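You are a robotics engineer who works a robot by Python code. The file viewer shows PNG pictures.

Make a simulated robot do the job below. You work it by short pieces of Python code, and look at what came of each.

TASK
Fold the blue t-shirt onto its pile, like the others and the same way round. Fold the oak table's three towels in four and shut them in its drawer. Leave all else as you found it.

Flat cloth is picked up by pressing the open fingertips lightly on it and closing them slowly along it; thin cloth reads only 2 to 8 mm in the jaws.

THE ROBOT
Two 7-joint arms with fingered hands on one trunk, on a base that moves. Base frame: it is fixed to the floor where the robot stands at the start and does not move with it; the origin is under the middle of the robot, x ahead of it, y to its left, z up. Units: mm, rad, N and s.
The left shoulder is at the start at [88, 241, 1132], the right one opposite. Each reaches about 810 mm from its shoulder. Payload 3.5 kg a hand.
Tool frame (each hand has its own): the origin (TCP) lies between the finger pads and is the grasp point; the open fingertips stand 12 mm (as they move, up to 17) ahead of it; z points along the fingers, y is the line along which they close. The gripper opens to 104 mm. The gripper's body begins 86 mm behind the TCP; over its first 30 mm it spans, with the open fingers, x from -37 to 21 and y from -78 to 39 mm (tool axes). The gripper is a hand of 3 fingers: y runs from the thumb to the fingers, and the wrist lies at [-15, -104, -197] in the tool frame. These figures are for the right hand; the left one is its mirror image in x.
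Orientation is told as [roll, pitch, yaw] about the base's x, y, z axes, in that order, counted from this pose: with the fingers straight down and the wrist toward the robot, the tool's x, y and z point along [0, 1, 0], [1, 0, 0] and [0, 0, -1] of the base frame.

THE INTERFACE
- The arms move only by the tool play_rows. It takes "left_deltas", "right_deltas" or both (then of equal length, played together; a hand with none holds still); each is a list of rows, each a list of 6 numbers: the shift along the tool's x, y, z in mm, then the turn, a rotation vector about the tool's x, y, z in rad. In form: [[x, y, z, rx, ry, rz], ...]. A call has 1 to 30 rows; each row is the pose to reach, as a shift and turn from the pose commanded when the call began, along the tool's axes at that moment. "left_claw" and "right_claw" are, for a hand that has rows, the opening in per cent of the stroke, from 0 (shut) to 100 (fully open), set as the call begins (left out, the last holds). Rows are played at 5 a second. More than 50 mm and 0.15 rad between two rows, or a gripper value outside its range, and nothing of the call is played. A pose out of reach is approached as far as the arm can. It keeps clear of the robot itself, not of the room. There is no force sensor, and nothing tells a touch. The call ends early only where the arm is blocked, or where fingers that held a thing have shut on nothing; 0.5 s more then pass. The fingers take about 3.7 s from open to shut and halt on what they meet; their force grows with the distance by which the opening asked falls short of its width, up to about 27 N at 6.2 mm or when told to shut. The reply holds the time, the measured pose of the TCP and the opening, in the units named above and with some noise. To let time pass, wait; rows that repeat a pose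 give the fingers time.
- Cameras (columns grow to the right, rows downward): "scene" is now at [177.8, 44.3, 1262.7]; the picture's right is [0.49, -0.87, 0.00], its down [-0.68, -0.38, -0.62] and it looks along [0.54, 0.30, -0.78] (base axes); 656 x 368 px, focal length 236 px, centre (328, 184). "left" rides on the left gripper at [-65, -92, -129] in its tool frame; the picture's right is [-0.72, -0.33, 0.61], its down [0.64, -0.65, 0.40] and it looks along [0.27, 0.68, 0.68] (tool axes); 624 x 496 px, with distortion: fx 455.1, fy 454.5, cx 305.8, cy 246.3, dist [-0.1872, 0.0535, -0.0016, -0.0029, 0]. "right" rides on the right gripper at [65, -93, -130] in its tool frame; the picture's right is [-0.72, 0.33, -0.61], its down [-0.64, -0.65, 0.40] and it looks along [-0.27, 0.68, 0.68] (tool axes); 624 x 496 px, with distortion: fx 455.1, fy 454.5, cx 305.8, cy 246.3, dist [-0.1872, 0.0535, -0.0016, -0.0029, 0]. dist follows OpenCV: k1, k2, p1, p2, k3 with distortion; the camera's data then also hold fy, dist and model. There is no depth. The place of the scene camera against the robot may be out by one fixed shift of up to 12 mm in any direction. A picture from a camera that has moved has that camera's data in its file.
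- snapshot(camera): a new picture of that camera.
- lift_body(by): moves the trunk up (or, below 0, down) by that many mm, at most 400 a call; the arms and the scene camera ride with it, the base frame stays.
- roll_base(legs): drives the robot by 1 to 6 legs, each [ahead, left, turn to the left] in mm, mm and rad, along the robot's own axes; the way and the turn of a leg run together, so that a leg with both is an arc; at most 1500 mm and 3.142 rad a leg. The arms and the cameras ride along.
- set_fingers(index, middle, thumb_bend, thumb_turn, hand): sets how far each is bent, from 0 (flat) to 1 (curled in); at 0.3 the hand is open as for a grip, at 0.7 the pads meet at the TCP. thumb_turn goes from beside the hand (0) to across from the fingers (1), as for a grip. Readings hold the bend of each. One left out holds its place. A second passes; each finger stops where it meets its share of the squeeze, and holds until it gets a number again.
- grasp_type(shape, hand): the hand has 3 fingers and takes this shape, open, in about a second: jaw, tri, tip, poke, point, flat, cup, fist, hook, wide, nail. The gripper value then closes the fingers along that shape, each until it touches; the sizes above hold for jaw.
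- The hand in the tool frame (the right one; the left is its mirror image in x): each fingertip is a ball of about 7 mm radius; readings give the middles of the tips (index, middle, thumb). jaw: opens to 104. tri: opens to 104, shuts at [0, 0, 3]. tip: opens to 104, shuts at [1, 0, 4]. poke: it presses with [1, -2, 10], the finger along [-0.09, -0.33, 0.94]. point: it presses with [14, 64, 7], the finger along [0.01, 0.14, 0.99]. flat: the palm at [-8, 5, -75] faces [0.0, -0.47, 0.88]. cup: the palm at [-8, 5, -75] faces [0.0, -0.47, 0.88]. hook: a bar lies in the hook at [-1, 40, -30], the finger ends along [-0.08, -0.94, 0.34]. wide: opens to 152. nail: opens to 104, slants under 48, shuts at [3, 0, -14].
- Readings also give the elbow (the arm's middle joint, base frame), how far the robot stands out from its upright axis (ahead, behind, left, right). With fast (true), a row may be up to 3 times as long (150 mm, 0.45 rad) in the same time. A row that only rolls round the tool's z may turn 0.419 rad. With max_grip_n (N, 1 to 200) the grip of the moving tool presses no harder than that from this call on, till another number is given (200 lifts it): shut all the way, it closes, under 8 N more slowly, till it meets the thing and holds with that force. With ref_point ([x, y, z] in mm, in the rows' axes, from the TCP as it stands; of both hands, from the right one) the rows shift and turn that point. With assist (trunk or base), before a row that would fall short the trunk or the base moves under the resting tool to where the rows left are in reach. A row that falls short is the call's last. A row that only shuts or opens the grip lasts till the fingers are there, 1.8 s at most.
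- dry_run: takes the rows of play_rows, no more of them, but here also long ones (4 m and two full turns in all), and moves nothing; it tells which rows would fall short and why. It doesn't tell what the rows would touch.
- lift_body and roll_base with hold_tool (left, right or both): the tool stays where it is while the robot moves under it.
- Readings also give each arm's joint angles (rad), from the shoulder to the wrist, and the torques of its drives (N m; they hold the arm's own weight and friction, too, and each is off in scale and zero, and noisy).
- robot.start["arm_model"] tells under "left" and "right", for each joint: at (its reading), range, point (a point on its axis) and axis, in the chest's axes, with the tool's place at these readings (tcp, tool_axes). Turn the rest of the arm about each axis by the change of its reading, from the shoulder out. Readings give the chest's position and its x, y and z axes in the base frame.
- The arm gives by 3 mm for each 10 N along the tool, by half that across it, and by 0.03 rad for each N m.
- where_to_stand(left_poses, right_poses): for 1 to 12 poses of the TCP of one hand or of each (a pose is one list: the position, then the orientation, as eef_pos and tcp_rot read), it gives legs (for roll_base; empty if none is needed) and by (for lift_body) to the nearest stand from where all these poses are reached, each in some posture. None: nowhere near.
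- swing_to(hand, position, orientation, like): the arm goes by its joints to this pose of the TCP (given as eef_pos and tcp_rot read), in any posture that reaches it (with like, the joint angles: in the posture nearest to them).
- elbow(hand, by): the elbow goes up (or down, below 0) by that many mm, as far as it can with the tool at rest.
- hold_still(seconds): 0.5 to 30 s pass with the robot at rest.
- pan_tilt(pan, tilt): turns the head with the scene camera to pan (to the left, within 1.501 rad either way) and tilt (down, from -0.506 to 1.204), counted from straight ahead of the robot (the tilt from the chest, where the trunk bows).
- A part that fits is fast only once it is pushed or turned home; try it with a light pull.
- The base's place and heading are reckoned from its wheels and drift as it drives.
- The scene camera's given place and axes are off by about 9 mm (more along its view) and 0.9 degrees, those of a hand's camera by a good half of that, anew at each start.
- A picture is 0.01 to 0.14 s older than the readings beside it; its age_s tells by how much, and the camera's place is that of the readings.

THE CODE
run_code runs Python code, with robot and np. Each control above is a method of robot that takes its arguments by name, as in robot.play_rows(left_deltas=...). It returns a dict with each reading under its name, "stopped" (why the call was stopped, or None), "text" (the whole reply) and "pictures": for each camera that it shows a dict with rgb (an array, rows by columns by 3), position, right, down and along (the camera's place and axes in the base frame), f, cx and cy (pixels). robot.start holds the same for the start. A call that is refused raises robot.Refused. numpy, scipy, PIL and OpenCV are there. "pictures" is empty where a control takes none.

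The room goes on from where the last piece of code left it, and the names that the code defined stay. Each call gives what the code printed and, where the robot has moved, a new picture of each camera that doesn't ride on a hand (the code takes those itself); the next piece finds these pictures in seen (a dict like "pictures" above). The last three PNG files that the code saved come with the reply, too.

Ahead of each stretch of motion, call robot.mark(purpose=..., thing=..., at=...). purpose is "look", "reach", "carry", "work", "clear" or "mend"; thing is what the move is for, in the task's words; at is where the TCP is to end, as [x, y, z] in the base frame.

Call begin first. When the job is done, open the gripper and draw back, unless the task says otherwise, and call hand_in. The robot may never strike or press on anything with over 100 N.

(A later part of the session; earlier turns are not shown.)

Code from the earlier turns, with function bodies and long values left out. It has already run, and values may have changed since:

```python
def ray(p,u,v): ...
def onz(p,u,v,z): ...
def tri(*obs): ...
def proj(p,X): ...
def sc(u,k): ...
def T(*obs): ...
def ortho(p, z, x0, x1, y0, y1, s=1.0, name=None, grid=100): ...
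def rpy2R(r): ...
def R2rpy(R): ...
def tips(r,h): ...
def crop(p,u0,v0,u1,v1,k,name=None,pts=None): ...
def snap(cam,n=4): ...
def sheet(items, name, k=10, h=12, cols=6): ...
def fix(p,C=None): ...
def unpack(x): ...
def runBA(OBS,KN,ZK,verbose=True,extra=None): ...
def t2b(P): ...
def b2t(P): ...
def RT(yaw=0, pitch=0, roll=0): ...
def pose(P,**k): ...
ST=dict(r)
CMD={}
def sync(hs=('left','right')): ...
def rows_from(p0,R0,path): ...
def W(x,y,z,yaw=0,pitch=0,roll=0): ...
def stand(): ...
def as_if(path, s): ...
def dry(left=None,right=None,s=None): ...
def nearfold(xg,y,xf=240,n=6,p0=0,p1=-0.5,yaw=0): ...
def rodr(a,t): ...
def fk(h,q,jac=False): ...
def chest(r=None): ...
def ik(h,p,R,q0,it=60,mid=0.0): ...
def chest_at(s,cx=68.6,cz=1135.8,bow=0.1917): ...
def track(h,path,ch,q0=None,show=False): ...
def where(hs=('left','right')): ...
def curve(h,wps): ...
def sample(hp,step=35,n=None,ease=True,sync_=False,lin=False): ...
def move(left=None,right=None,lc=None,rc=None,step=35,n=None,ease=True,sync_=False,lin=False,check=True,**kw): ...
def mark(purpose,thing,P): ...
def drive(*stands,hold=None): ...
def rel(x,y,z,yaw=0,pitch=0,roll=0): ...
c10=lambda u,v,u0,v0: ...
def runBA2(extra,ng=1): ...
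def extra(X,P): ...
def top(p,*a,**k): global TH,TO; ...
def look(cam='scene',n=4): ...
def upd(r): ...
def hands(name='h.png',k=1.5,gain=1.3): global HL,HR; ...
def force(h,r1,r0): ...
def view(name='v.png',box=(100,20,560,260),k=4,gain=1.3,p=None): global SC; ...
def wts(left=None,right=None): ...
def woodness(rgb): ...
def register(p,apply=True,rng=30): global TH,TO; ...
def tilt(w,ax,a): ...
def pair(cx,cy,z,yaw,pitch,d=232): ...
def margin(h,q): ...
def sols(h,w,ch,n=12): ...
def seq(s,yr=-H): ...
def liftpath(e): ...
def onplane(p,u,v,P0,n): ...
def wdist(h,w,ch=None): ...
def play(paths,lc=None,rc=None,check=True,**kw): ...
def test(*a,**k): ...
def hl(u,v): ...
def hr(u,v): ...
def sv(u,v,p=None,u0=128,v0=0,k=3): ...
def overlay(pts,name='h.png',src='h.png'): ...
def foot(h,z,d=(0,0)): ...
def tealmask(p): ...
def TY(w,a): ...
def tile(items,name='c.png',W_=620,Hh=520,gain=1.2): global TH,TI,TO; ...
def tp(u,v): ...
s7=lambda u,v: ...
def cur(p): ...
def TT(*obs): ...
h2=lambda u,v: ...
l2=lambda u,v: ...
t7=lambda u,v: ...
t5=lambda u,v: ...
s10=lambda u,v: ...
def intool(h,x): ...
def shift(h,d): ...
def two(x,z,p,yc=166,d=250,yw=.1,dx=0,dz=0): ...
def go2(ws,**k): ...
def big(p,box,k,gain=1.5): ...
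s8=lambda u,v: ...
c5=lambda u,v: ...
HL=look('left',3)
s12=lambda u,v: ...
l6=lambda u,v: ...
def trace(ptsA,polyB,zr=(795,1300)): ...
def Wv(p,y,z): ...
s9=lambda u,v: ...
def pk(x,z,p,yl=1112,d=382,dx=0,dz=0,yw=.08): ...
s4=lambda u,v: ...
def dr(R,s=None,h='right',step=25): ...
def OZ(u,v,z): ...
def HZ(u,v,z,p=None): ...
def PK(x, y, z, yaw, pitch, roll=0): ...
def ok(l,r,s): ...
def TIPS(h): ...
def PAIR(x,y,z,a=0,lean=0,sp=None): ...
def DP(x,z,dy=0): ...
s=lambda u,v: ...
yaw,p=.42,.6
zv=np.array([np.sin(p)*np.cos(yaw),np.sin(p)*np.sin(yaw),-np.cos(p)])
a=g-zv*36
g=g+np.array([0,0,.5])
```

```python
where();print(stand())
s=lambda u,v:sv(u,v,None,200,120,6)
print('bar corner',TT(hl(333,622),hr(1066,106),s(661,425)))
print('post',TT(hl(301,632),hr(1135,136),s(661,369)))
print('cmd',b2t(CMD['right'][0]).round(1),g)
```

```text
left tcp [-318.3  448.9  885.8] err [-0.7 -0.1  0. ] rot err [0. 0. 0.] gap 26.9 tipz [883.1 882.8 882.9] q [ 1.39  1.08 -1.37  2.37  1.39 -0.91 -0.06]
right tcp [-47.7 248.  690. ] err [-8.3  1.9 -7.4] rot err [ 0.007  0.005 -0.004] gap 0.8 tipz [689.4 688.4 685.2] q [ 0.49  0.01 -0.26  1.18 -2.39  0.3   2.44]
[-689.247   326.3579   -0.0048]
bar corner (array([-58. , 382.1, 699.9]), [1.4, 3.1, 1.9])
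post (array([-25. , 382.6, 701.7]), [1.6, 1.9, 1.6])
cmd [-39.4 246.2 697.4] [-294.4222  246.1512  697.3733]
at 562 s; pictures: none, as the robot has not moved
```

```python
mark('work','drawer',[-12,247,692])
try:
    move(right=[W(-7,246.5,694.5,yaw,p)],step=10)
    xa=b2t(ST['right_eef_pos'])[0];where()
    move(right=[W(0,246.5,694.5,yaw,p)],n=2)
    where();print('moved',round(b2t(ST['right_eef_pos'])[0]-xa,1),'of 7')
except SystemError as ex: print(ex)
hands();view(box=(200,120,480,280),k=6)
```

```text
left tcp [-318.4  449.   885.7] err [-0.7  0.  -0.1] rot err [0. 0. 0.] gap 26.9 tipz [883.  882.7 882.8] q [ 1.39  1.08 -1.37  2.37  1.39 -0.91 -0.06]
right tcp [-14.7 248.1 689. ] err [-7.7  1.6 -5.5] rot err [ 0.003  0.003 -0.004] gap 0.4 tipz [688.4 687.8 684.2] q [ 0.64  0.04 -0.36  0.98 -2.19  0.21  2.35]
left tcp [-318.9  449.   885.9] err [-1.3 -0.   0.1] rot err [-0.001 -0.    -0.   ] gap 26.9 tipz [883.2 882.9 882.9] q [ 1.39  1.08 -1.37  2.37  1.39 -0.91 -0.06]
right tcp [ -8.6 247.9 688.3] err [-8.6  1.4 -6.2] rot err [ 0.001  0.002 -0.006] gap 0.0 tipz [687.7 686.3 683.5] q [ 0.68  0.06 -0.43  0.92 -2.11  0.17  2.33]
moved 6.1 of 7
at 564 s; pictures: scene, h.png, v.png
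```

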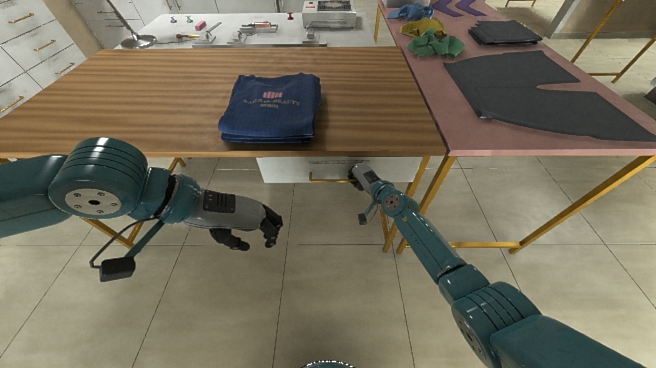

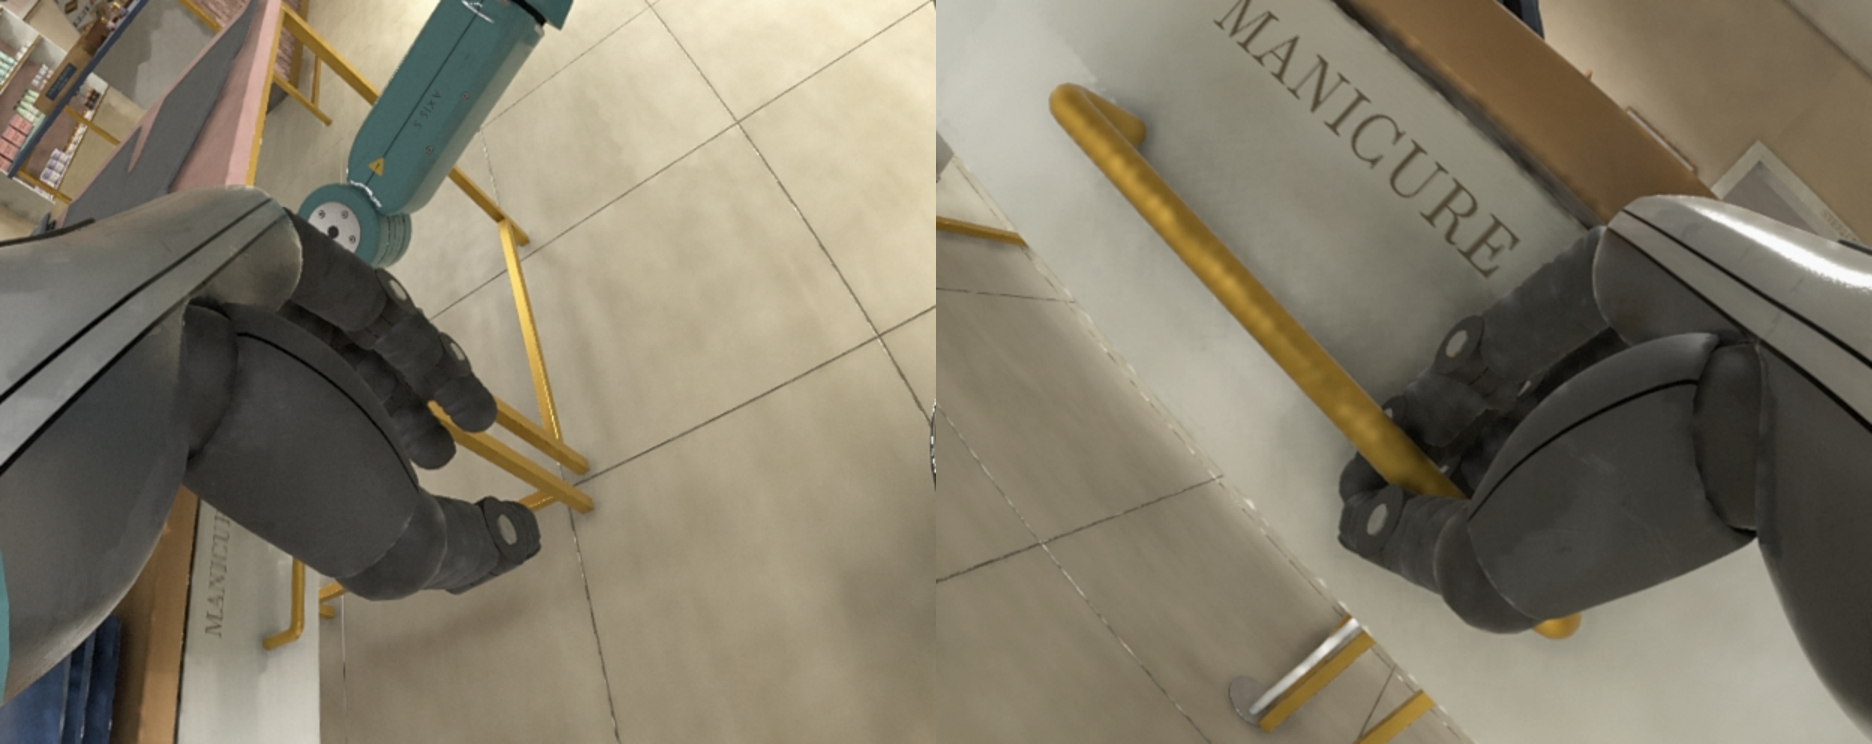

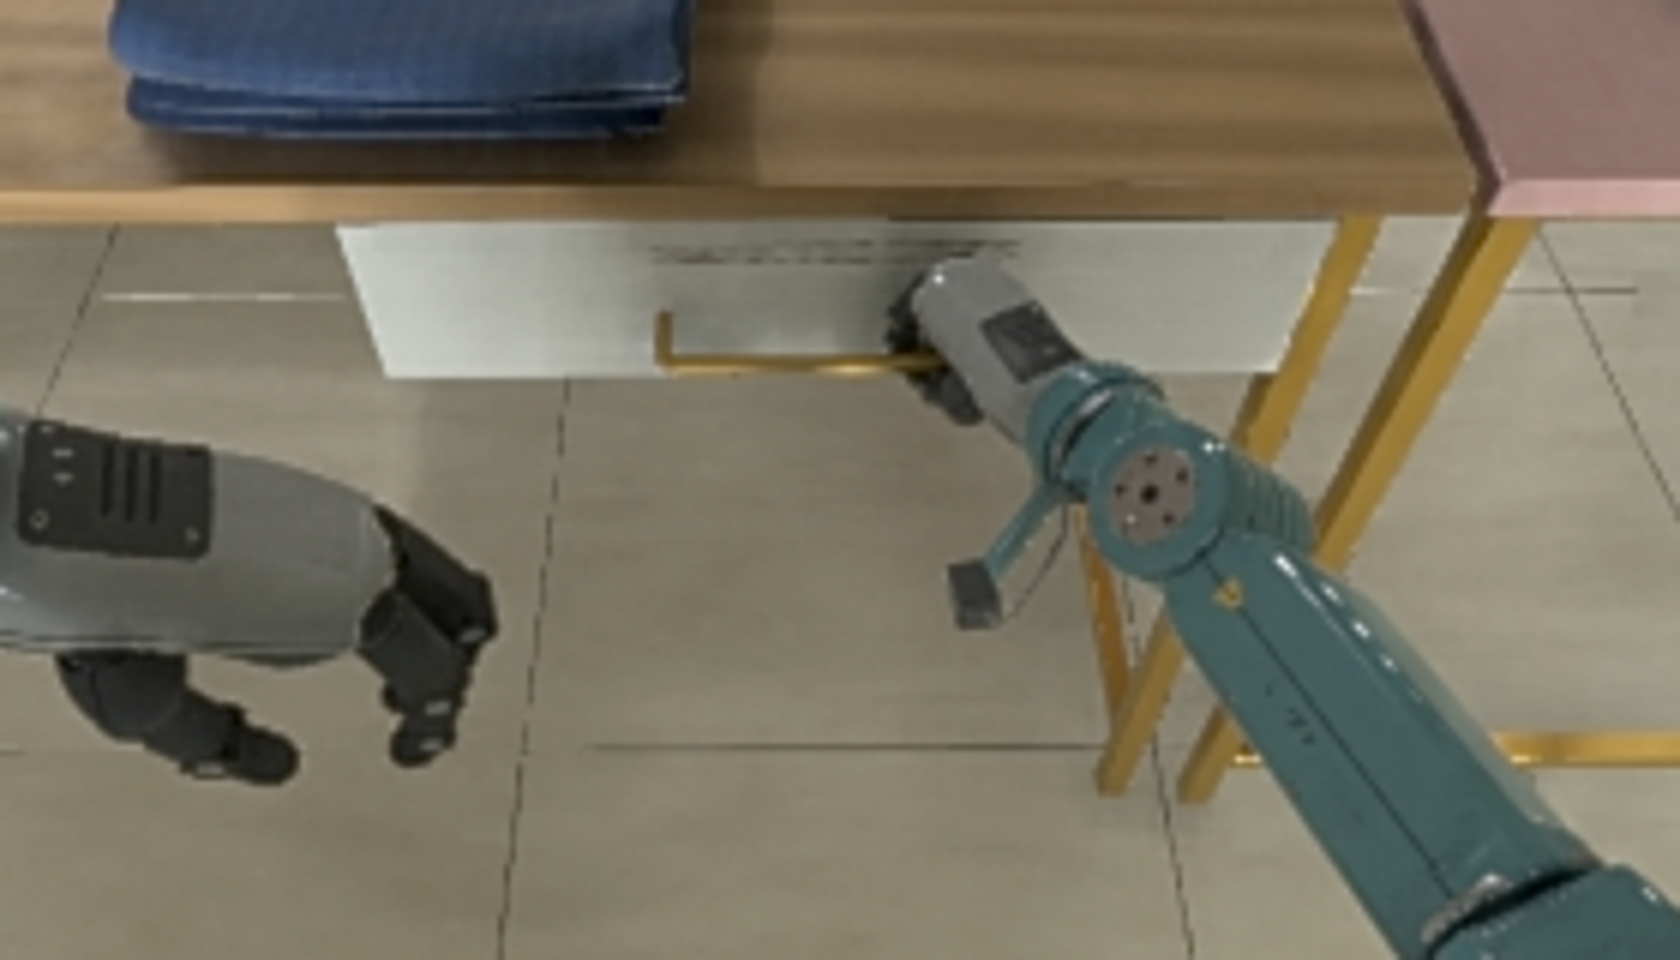

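```python
s=lambda u,v:sv(u,v,None,200,120,6)
print('bar corner',TT(hl(297,634),hr(1068,100),s(664,365)),'post',TT(hl(267,644),hr(1137,130),s(664,314)))
def gold(p):
    im=p['rgb'][385:445,165:212].astype(float);w=np.clip(im[...,0]-im[...,2]-35,0,None);v,u=np.indices(w.shape);return np.array([(w*u).sum(),(w*v).sum()])/w.sum()
g0=gold(HL);xa=b2t(ST['right_eef_pos'])[0]
try: move(right=[W(5,246.5,694.5,yaw,p)],n=2)
except SystemError as ex: print(ex)
where();hands();print('hand moved',round(b2t(ST['right_eef_pos'])[0]-xa,1),'handle px',(gold(HL)-g0).round(2))
```

```text
bar corner (array([-19.5, 381.9, 700.3]), [1.2, 2.6, 1.7]) post (array([ 13.3, 382.7, 702.3]), [1.4, 1.8, 1.9])
left tcp [-319.5  448.8  886.2] err [-1.8 -0.2  0.4] rot err [-0.001  0.002 -0.   ] gap 26.9 tipz [883.5 883.2 883.2] q [ 1.39  1.08 -1.37  2.37  1.39 -0.91 -0.06]
right tcp [ -7.4 248.  687.9] err [-12.4   1.5  -6.6] rot err [-0.004  0.    -0.008] gap 0.0 tipz [687.3 686.4 683. ] q [ 0.7   0.07 -0.47  0.9  -2.05  0.14  2.31]
hand moved 1.2 handle px [ 0.89 -0.79]
at 564 s; pictures: scene, h.png
```

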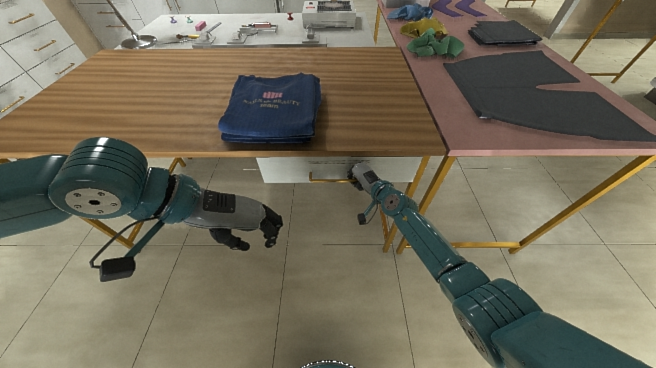

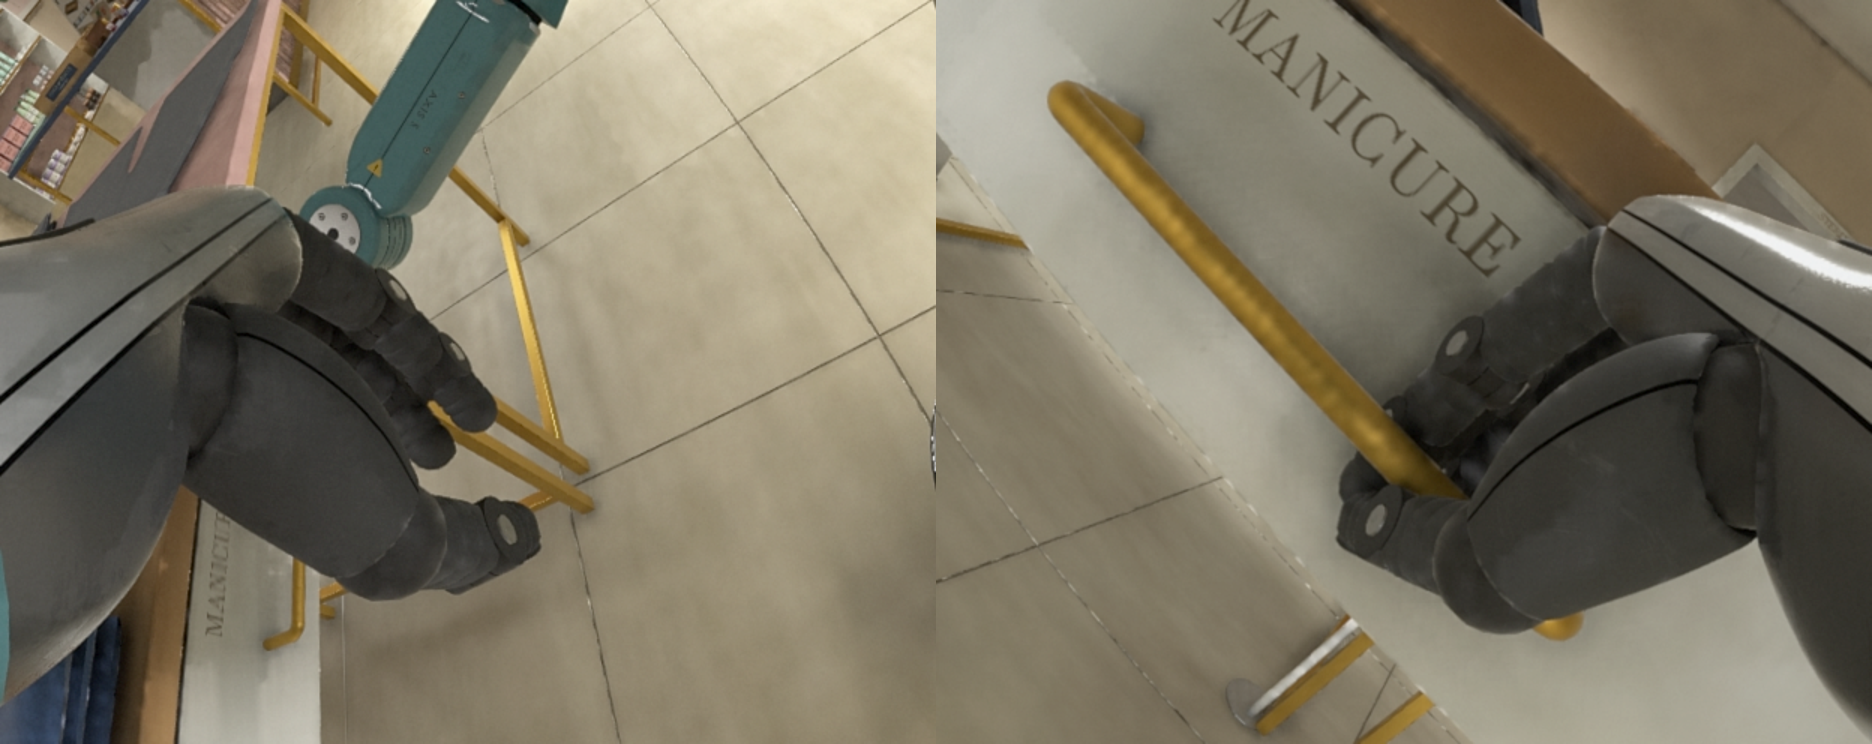

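```python
mark('clear','drawer',[-230,170,830])
g2=np.array([-21,246,701.])+zv*6
out=[W(*(g2-zv*42),yaw+.04,p)]
back=[W(-125,205,775,.65,.58),W(-225,170,825,.85,.5)]
print(dr([W(*g2,yaw,p)]+out+back)[:200])
move(right=[W(*g2,yaw,p)],rc=29,n=6)
where()
move(right=out,step=14)
move(right=back,left=[W(-318,480,890,-1.3,.05)],rc=80,lc=80,step=22)
where();view(box=(128,0,528,260),k=4);hands()
```

```text
every row is in reach
left tcp [-318.5  448.7  885.8] err [-0.8 -0.3  0. ] rot err [0. 0. 0.] gap 26.9 tipz [883.1 882.8 882.9] q [ 1.39  1.08 -1.37  2.37  1.39 -0.91 -0.06]
right tcp [-24.4 247.  690.3] err [-6.5 -0.4 -5.7] rot err [ 0.007  0.004 -0.003] gap 33.1 tipz [699.2 700.8 674.6] q [ 0.59  0.02 -0.31  1.05 -2.28  0.25  2.38]
left tcp [-317.6  480.2  889.7] err [ 0.4  0.2 -0.3] rot err [-0.002  0.002 -0.003] gap 80.7 tipz [888.3 888.6 884.2] q [ 1.38  1.2  -1.35  2.37  1.48 -0.88 -0.17]
right tcp [-225.5  169.9  824.7] err [-0.5 -0.1 -0.3] rot err [ 0.003 -0.003  0.002] gap 83.9 tipz [843.7 844.1 798.8] q [ 0.12  0.53 -0.09  2.14 -2.03  0.93  2.58]
at 571 s; pictures: scene, v.png, h.png
```

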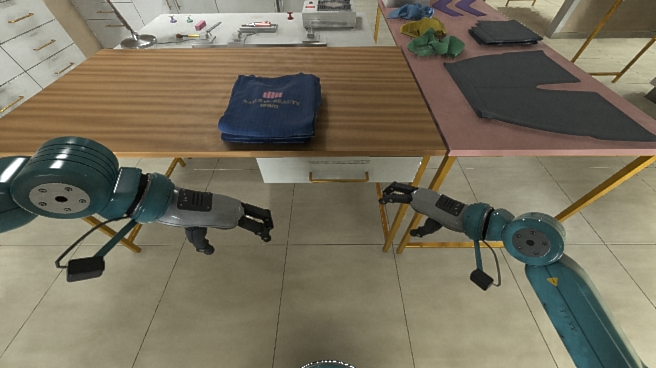

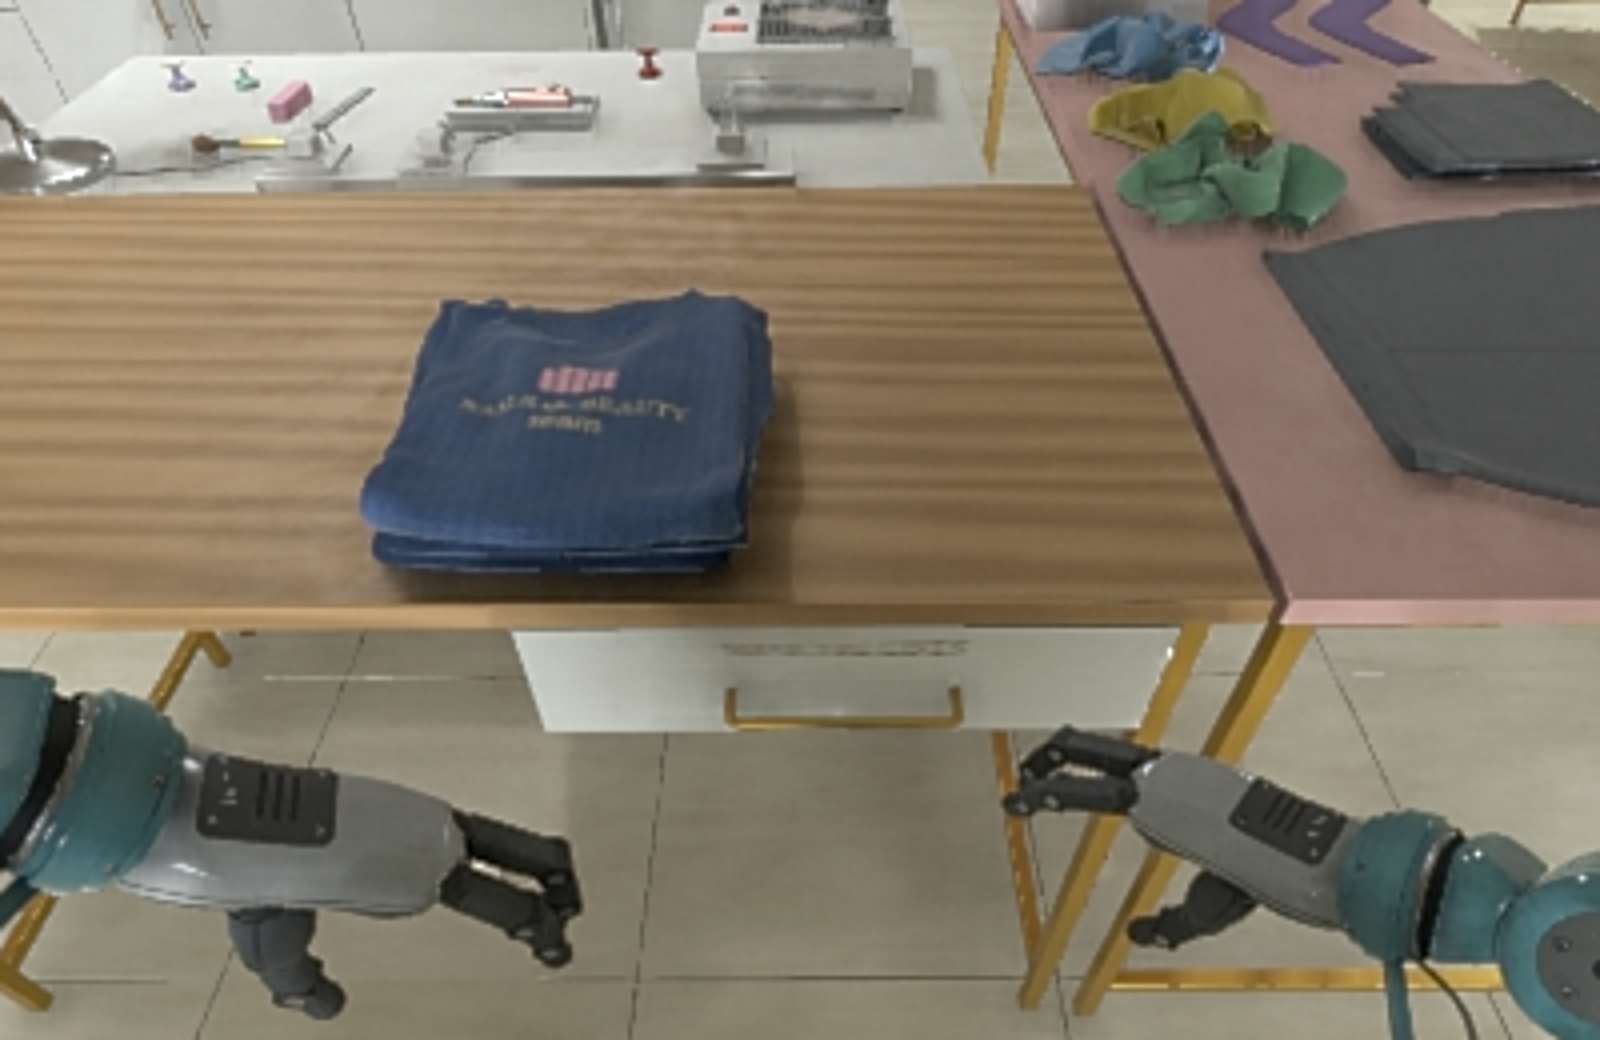

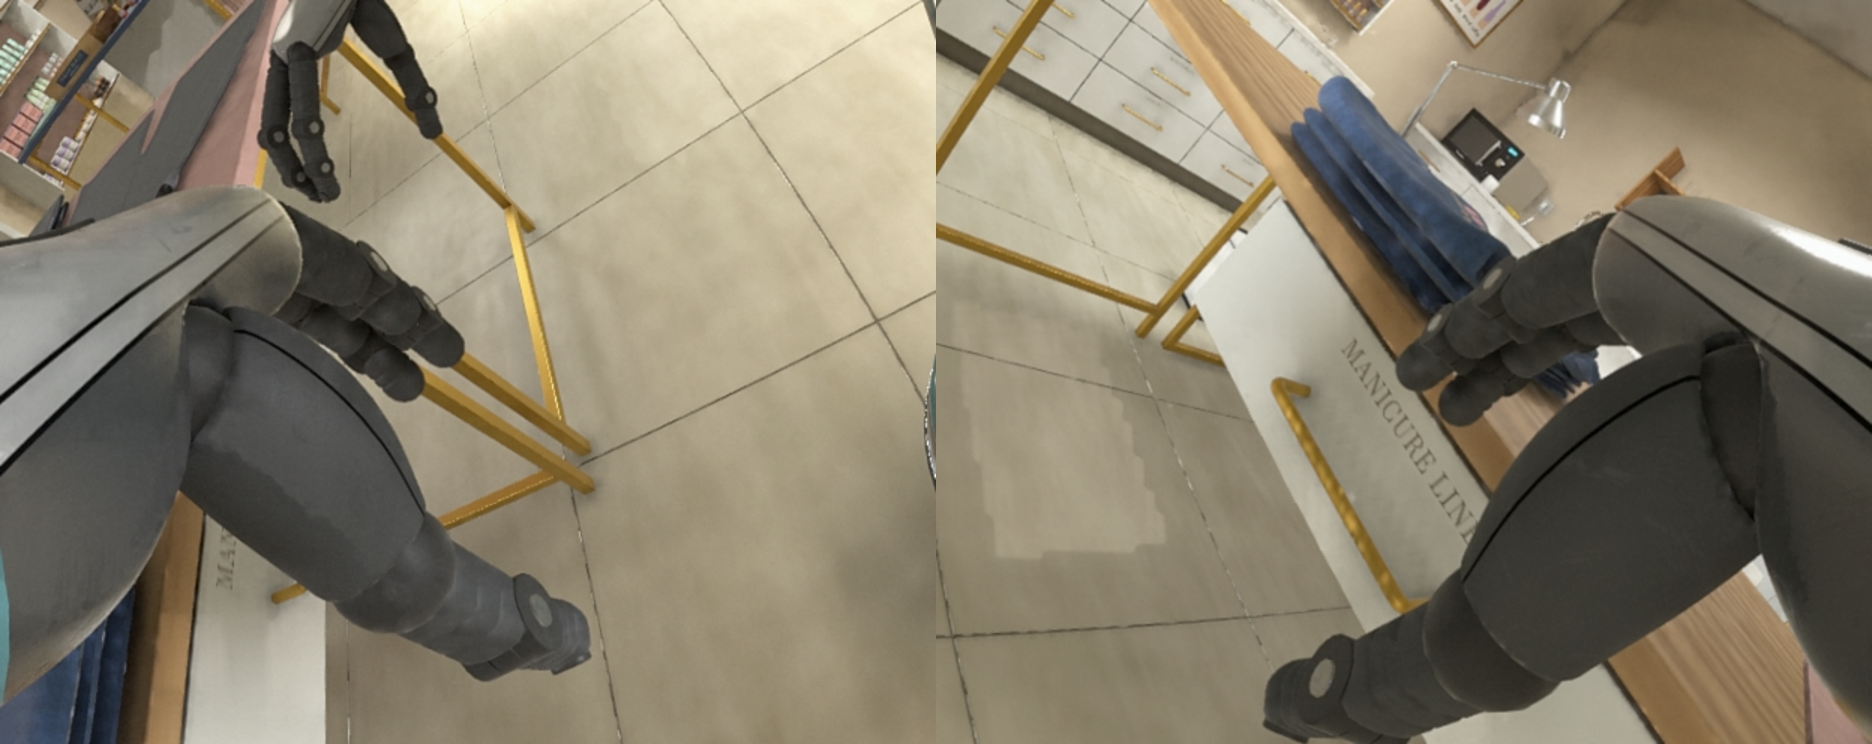

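```python
s=lambda u,v:sv(u,v,None,128,0,4)
print('post (was 12, 382, 702)',TT(hl(276,599),hr(1306,391),s(731,690)))
print('bar corner (was -25, 379, 702)',TT(hr(1277,384),s(731,722)))
view(box=(0,0,656,368),k=3)
```

```text
post (was 12, 382, 702) (array([ 12.2, 383.3, 702.6]), [1.4, 1.4, 0.8])
bar corner (was -25, 379, 702) (array([-19.7, 381.9, 702.1]), [1.2, 1.2])
at 571 s; pictures: v.png
```

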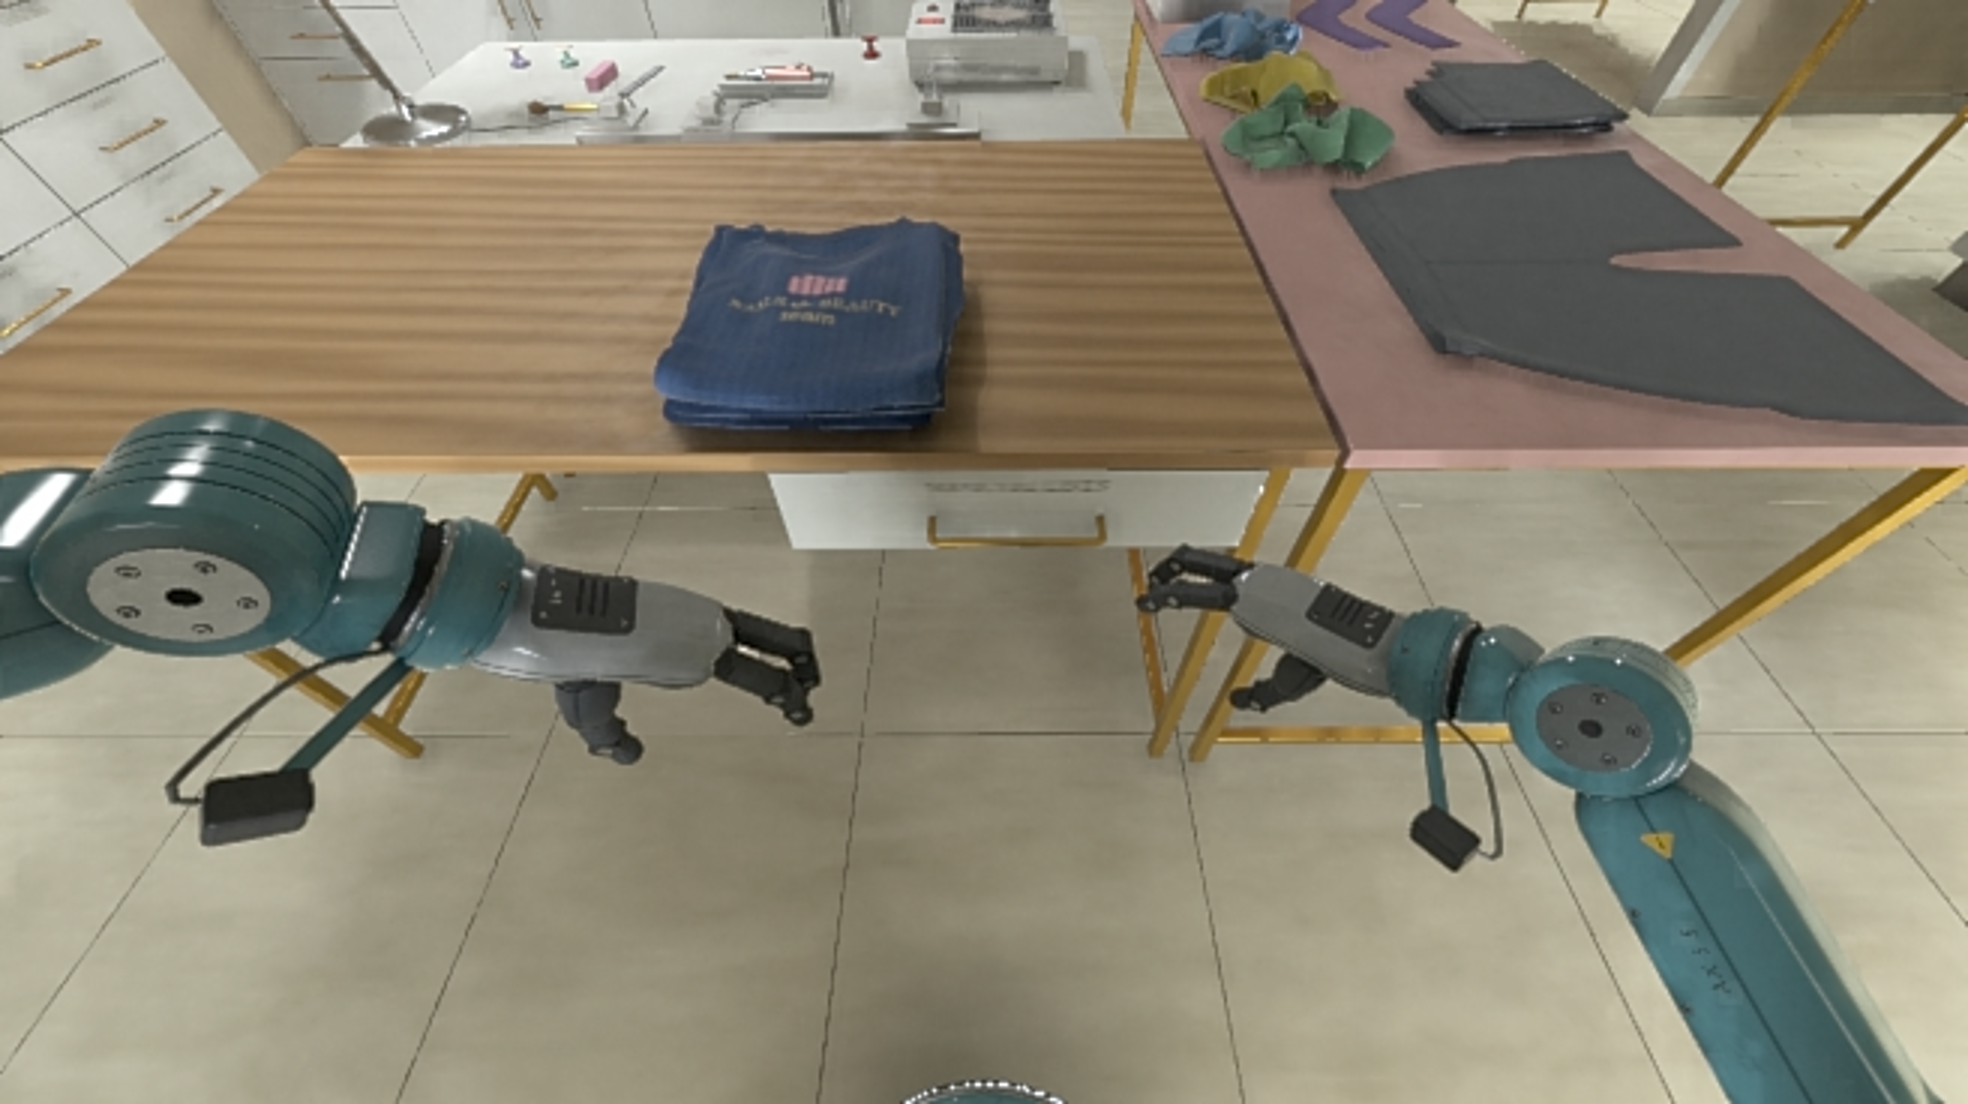

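Request:
hand_in()

```text
Handed in.
```

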